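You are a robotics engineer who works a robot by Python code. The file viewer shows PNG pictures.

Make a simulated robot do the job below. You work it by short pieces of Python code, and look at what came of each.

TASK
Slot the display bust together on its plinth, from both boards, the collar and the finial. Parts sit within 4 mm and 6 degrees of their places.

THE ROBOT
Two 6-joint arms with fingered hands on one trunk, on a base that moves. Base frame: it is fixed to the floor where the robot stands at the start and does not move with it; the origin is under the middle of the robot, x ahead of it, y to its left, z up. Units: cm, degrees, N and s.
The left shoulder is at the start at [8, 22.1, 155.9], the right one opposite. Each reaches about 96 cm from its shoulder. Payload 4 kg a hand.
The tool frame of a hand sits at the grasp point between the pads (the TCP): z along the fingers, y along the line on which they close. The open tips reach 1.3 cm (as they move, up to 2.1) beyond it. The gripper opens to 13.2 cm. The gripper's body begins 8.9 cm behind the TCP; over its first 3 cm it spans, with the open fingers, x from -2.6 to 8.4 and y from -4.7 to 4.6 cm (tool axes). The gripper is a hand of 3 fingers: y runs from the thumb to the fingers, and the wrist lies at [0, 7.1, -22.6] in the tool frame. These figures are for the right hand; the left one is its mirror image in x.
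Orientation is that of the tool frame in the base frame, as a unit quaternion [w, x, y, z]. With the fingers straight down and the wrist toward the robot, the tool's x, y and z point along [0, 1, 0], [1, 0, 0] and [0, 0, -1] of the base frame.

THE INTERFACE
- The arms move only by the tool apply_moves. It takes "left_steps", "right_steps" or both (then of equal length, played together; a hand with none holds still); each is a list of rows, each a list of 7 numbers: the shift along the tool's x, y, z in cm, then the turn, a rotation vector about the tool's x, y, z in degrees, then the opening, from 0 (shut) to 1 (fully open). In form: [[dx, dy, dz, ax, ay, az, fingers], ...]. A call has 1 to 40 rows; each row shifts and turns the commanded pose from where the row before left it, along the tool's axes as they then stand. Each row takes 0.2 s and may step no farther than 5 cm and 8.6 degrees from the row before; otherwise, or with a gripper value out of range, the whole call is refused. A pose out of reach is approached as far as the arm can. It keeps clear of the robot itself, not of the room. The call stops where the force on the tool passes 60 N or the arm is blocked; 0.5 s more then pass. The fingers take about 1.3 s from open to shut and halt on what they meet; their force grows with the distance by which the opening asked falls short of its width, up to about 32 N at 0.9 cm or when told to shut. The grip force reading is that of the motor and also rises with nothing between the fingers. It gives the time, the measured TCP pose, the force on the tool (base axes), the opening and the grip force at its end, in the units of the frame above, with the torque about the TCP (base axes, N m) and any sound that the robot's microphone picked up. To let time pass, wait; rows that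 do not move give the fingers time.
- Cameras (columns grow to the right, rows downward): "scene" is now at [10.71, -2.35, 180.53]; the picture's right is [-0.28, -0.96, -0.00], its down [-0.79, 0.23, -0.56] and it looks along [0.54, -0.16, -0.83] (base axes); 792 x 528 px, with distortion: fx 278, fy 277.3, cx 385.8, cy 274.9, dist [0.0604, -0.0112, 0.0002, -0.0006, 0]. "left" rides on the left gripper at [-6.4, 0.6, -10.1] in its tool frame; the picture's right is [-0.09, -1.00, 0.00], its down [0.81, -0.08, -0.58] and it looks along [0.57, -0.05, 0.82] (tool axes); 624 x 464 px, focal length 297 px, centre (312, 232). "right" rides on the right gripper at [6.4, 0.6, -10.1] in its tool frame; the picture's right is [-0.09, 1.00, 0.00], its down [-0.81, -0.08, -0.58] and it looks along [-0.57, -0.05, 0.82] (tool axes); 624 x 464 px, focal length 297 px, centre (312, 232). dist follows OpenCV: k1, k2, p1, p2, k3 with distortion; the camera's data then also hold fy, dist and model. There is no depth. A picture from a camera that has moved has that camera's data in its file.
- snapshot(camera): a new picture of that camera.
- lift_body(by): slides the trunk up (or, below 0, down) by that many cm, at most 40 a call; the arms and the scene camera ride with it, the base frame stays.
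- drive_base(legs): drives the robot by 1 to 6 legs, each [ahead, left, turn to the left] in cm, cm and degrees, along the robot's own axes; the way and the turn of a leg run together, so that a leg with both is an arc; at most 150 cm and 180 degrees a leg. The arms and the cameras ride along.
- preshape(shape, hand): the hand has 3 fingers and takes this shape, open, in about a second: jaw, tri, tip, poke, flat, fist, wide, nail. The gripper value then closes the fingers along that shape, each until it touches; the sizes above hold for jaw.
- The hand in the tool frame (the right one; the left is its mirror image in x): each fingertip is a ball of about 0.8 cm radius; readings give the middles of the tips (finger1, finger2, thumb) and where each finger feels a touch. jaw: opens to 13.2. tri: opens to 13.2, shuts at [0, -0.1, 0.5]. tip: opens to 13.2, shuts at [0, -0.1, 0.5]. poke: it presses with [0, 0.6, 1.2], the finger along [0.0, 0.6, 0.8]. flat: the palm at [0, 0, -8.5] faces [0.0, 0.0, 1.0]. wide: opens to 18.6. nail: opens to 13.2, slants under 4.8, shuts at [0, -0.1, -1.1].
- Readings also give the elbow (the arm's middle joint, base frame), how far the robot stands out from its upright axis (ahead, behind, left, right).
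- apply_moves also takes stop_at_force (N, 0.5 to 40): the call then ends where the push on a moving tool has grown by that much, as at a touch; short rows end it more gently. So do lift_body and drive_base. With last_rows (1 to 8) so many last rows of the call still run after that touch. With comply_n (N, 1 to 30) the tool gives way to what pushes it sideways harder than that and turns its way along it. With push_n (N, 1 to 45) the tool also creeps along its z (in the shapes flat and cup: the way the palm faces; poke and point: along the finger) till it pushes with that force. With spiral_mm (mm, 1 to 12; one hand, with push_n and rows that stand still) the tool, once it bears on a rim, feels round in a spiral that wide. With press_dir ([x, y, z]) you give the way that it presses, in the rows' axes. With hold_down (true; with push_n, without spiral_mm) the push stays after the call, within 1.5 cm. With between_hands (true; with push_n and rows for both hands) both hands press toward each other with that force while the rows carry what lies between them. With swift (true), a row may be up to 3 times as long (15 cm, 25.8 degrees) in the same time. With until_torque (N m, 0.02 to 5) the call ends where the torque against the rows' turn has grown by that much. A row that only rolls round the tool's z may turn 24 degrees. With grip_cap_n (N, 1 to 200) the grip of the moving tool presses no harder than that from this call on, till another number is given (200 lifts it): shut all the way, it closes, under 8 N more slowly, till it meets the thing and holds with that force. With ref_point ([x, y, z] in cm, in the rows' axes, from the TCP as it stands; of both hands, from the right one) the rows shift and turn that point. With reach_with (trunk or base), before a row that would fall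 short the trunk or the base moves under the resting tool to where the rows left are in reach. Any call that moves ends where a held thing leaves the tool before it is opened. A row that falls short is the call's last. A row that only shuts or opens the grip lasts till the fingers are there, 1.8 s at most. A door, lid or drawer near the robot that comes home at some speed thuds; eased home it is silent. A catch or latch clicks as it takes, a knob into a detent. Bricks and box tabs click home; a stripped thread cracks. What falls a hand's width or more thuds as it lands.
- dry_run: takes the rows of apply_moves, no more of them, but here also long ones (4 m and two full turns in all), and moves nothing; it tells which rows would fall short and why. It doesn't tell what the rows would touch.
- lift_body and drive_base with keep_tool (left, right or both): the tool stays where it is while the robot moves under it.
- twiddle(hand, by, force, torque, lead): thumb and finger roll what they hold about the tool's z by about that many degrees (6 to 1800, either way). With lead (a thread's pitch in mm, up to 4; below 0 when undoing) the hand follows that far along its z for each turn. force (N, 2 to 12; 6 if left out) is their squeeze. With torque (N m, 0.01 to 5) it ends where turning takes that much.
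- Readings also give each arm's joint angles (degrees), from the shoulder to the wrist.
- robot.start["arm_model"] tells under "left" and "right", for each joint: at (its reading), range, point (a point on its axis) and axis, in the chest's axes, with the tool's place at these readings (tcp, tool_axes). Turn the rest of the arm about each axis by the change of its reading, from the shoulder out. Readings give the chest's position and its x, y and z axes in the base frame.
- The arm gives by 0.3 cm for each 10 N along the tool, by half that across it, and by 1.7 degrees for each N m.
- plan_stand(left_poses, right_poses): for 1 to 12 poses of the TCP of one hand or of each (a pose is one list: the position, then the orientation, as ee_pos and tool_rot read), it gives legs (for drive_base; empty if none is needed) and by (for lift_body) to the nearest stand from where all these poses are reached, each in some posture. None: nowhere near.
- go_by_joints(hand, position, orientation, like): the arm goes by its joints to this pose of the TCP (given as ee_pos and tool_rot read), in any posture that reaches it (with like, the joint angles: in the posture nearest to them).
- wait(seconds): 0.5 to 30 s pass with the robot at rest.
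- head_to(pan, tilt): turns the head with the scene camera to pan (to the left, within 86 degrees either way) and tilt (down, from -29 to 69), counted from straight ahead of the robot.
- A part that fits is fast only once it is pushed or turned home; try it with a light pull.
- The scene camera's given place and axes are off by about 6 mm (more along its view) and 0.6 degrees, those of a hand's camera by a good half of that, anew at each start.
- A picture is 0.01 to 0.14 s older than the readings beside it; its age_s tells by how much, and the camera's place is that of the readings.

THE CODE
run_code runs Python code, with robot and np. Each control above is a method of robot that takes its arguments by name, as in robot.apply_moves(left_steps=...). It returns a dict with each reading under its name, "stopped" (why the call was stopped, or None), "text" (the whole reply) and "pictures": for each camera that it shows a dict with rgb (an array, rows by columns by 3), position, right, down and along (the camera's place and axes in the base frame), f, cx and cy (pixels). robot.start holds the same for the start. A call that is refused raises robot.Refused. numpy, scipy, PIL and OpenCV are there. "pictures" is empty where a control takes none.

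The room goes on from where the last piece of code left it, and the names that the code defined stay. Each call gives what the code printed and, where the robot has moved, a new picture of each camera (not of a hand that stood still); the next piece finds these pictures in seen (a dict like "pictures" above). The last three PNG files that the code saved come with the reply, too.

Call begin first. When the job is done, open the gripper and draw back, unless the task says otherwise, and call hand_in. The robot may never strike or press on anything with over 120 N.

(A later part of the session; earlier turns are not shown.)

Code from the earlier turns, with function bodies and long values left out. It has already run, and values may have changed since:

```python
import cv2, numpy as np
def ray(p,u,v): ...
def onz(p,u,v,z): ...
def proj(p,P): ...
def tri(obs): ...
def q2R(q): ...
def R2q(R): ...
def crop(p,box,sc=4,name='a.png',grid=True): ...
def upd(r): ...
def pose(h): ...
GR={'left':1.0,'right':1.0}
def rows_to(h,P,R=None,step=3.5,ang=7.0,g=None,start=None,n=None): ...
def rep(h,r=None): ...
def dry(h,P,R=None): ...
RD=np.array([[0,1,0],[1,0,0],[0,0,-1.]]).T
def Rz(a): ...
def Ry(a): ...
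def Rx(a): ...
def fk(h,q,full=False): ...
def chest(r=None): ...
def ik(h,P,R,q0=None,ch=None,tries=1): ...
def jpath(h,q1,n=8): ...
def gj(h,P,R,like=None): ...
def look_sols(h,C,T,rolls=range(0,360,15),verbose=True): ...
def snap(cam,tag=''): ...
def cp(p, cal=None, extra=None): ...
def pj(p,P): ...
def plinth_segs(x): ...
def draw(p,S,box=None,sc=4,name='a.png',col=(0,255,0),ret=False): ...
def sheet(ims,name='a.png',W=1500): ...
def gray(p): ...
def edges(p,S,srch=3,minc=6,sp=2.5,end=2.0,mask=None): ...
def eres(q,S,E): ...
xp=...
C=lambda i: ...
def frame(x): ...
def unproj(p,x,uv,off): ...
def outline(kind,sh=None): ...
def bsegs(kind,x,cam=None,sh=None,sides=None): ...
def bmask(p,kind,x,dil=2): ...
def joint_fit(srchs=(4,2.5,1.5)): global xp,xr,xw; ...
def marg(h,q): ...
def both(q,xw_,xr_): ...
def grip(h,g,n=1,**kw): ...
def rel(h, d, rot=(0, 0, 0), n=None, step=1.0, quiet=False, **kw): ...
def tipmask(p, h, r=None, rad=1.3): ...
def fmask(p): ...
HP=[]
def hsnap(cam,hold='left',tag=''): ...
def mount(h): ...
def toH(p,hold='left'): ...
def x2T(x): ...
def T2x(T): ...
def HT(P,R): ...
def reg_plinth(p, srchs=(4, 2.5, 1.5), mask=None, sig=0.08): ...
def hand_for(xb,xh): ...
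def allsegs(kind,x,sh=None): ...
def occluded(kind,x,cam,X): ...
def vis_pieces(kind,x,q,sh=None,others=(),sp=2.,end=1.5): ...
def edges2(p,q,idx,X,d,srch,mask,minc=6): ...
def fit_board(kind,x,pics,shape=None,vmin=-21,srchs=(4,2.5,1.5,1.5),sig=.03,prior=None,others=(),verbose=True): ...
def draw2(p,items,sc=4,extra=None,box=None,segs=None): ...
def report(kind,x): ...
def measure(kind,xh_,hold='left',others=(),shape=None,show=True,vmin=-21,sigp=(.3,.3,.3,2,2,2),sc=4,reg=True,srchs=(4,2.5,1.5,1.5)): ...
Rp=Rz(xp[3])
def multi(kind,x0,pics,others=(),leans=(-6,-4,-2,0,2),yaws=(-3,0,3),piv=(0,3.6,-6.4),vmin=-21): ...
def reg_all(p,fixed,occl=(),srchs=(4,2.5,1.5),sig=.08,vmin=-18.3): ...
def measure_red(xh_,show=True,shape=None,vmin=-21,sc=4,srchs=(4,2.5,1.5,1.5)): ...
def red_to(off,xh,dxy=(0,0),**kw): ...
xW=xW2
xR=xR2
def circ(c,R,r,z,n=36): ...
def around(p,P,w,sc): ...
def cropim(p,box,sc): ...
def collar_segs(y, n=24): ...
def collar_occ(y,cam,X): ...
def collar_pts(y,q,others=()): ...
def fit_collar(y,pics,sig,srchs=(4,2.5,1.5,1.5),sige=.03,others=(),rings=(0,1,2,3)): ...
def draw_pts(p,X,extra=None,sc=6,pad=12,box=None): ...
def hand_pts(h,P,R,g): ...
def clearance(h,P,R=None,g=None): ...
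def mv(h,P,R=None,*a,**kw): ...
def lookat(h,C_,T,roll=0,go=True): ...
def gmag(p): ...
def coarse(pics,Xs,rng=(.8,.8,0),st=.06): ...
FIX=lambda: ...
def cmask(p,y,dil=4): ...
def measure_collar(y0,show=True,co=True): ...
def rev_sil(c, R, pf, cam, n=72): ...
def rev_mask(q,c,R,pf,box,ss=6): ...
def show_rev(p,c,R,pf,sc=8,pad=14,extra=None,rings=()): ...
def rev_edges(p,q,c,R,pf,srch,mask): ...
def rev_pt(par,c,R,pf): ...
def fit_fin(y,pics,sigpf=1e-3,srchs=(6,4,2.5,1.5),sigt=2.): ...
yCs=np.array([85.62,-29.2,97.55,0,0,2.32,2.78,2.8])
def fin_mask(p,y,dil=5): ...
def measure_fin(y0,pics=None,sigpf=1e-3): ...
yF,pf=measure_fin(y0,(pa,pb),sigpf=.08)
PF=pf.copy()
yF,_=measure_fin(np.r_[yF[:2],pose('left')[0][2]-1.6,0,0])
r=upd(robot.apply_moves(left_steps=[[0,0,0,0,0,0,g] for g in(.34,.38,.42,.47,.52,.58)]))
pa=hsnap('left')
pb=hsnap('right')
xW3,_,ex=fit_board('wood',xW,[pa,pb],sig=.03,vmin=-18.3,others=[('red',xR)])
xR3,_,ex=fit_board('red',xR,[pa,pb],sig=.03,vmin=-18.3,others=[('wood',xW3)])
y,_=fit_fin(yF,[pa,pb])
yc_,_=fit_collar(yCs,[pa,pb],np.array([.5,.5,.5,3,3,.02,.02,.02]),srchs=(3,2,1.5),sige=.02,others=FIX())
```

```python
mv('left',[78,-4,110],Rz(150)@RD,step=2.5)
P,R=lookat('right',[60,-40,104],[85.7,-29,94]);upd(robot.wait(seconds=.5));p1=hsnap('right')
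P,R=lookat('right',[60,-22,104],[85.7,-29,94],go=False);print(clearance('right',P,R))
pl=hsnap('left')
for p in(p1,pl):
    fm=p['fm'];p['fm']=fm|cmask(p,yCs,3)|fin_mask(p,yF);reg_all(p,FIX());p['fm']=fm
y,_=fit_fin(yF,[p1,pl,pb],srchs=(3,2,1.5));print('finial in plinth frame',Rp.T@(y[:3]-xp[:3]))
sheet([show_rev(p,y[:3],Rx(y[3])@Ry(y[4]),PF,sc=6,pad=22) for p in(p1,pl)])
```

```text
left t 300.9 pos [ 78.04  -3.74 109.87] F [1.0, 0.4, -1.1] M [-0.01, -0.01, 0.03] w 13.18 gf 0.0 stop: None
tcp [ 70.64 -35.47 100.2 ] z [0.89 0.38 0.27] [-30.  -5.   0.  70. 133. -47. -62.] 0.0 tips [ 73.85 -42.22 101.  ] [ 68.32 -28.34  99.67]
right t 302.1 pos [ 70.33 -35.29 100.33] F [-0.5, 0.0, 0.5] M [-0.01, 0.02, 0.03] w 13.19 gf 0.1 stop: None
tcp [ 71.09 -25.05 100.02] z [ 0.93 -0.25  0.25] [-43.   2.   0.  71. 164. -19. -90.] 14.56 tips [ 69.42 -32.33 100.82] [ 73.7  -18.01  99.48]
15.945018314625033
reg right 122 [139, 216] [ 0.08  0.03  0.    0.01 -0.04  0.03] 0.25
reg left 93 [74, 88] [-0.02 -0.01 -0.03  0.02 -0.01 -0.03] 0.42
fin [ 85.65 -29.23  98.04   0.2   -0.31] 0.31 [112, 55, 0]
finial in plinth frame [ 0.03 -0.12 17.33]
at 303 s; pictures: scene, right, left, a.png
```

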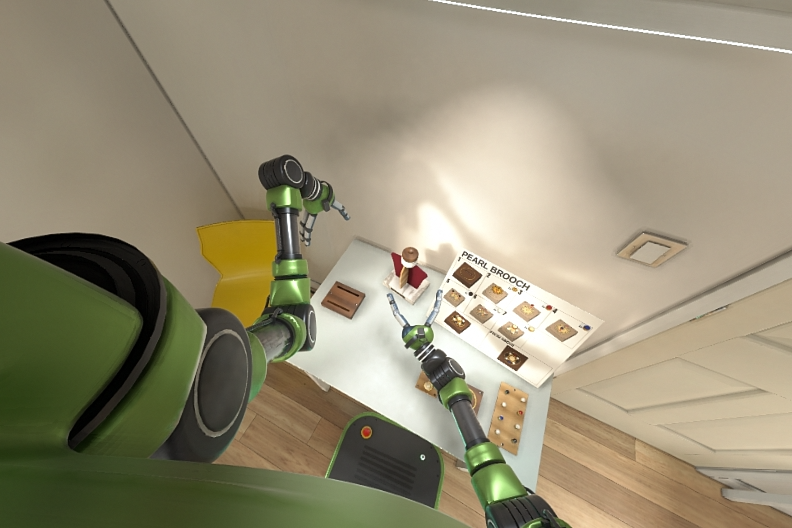

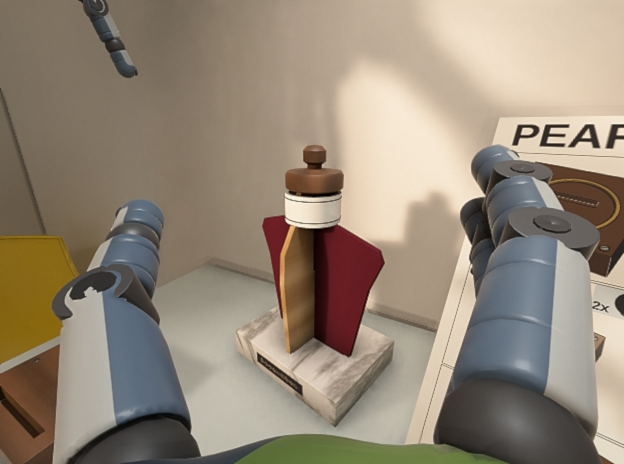

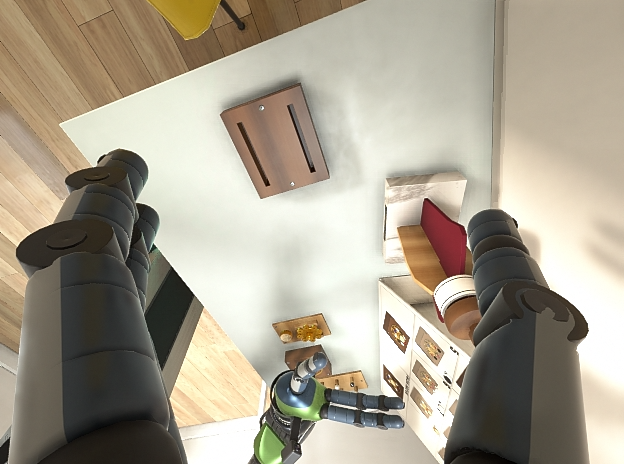

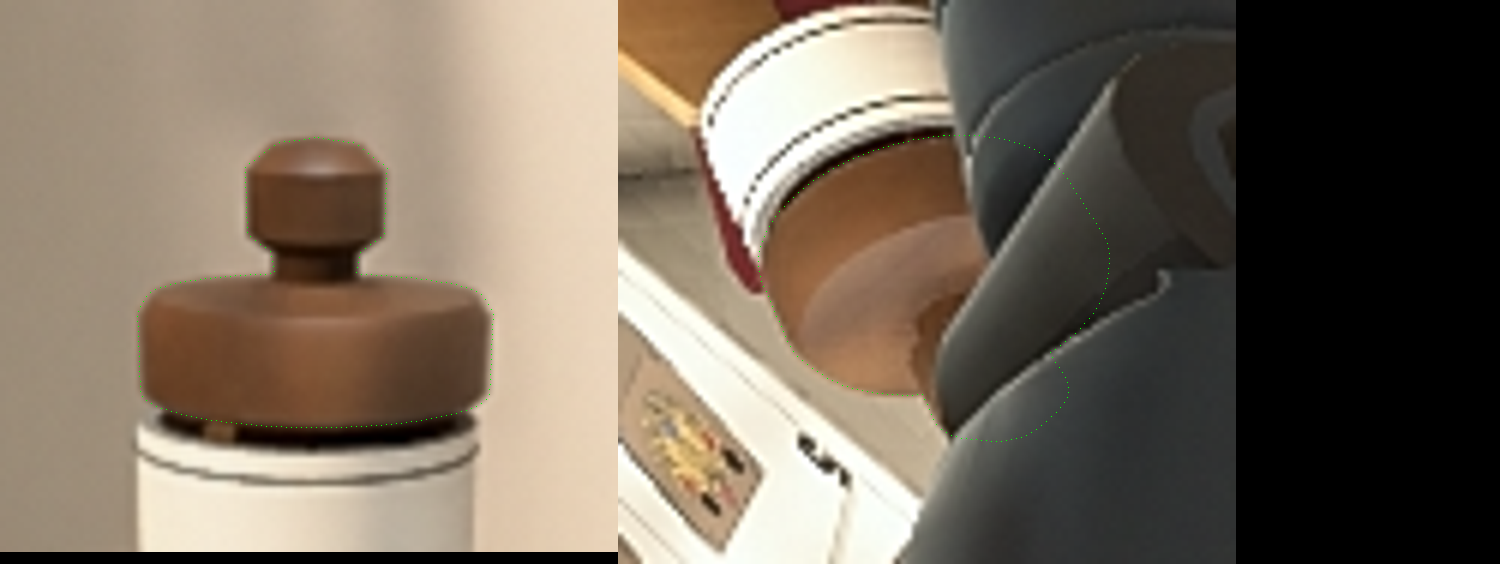

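```python
p,Rr=pose('right');mv('right',p+[-12,-4,4],Rr,step=2.5)
mv('left',[68,0,112],Rz(150)@RD,step=2.5)
r=upd(robot.wait(seconds=3));rep('left');rep('right')
crop(snap('scene'),(300,220,610,470),4,'a.png',grid=False)
```

```text
right t 304.5 pos [ 58.49 -39.28 104.25] F [-0.5, 0.0, -0.2] M [-0.01, 0.02, -0.02] w 13.19 gf 0.1 stop: None
left t 306.2 pos [ 68.16  -0.4  112.19] F [0.7, 0.5, 0.7] M [0.0, -0.01, -0.01] w 13.18 gf 0.0 stop: None
left t 309.2 pos [ 68.13  -0.4  112.22] F [0.2, 0.0, 0.3] M [0.01, -0.01, 0.0] w 13.18 gf 0.0 stop: None
right t 309.2 pos [ 58.48 -39.27 104.26] F [-0.6, -0.2, 0.2] M [0.02, -0.01, 0.01] w 13.19 gf 0.0 stop: None
at 309 s; pictures: scene, right, left, a.png
```

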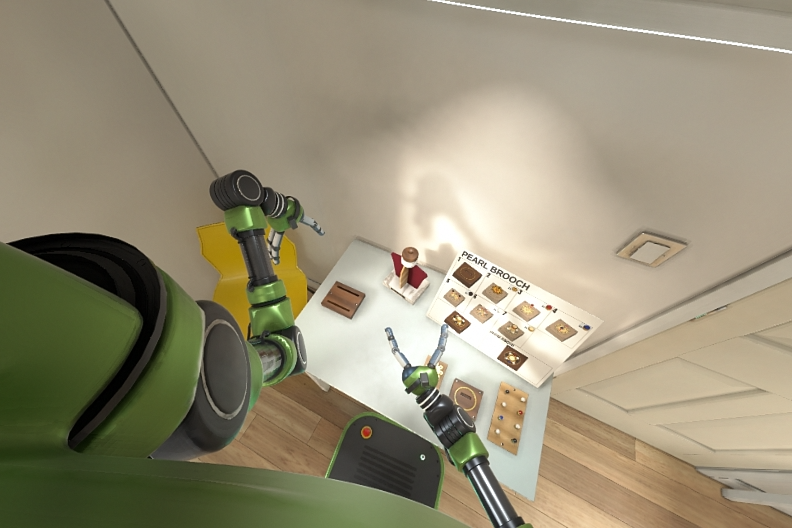

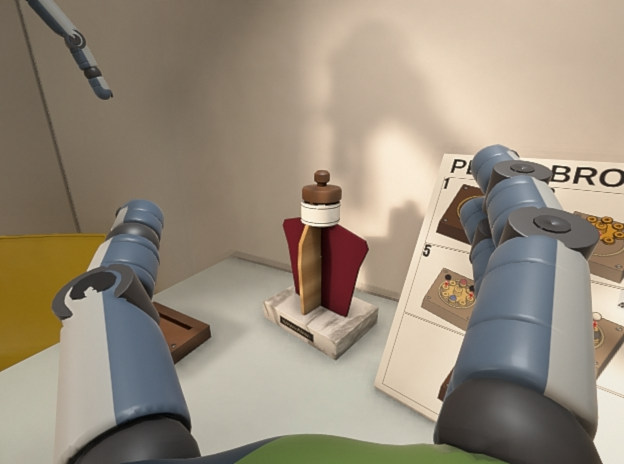

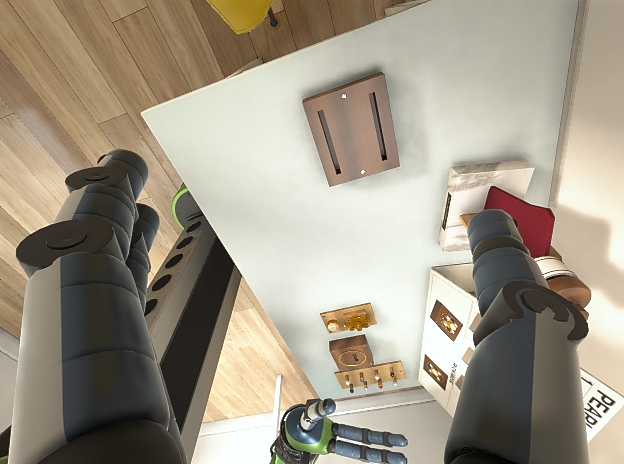

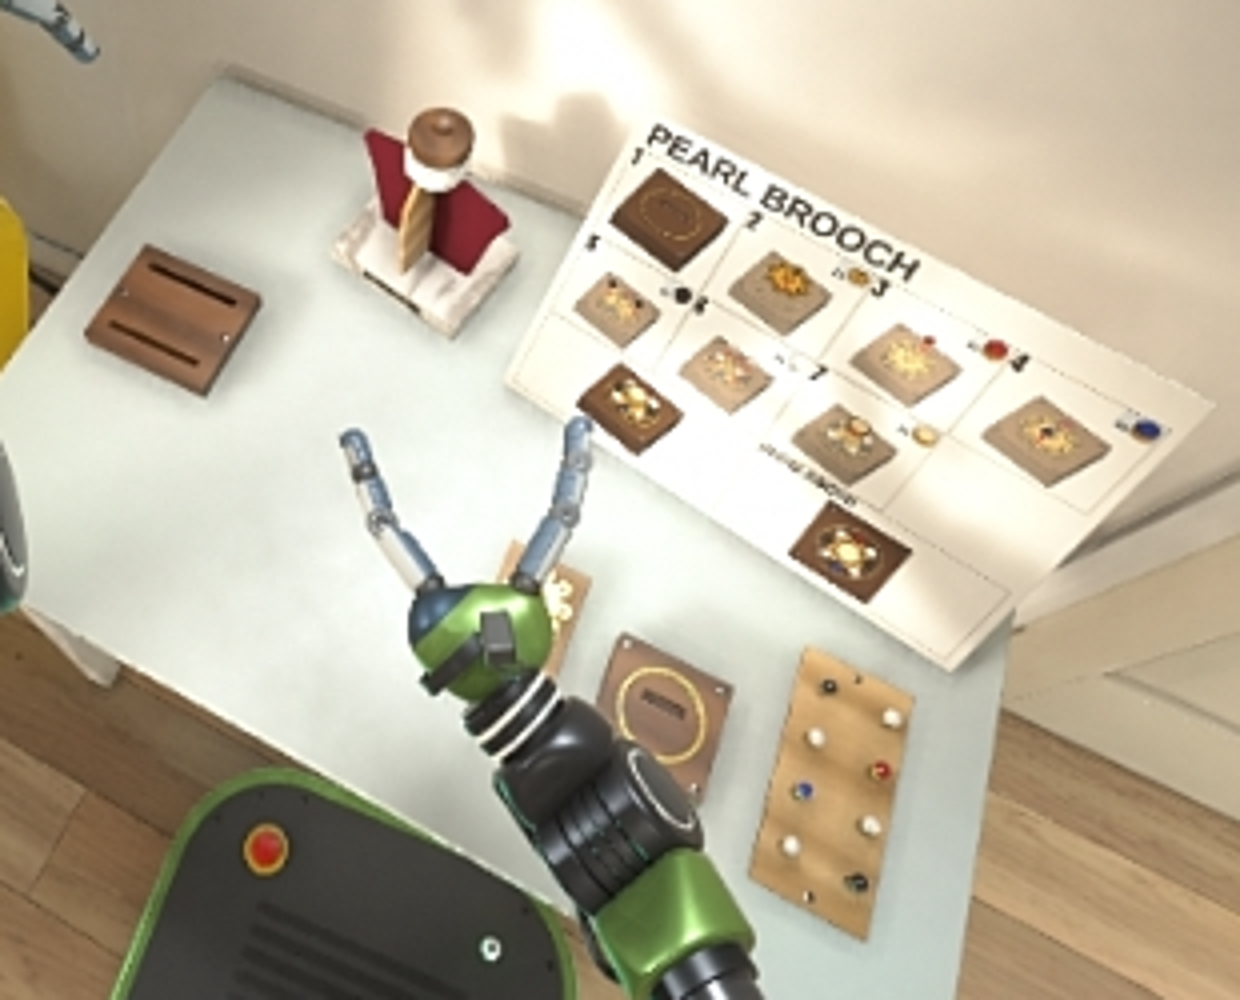

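Request:
hand_in()

```text
Handed in.
```

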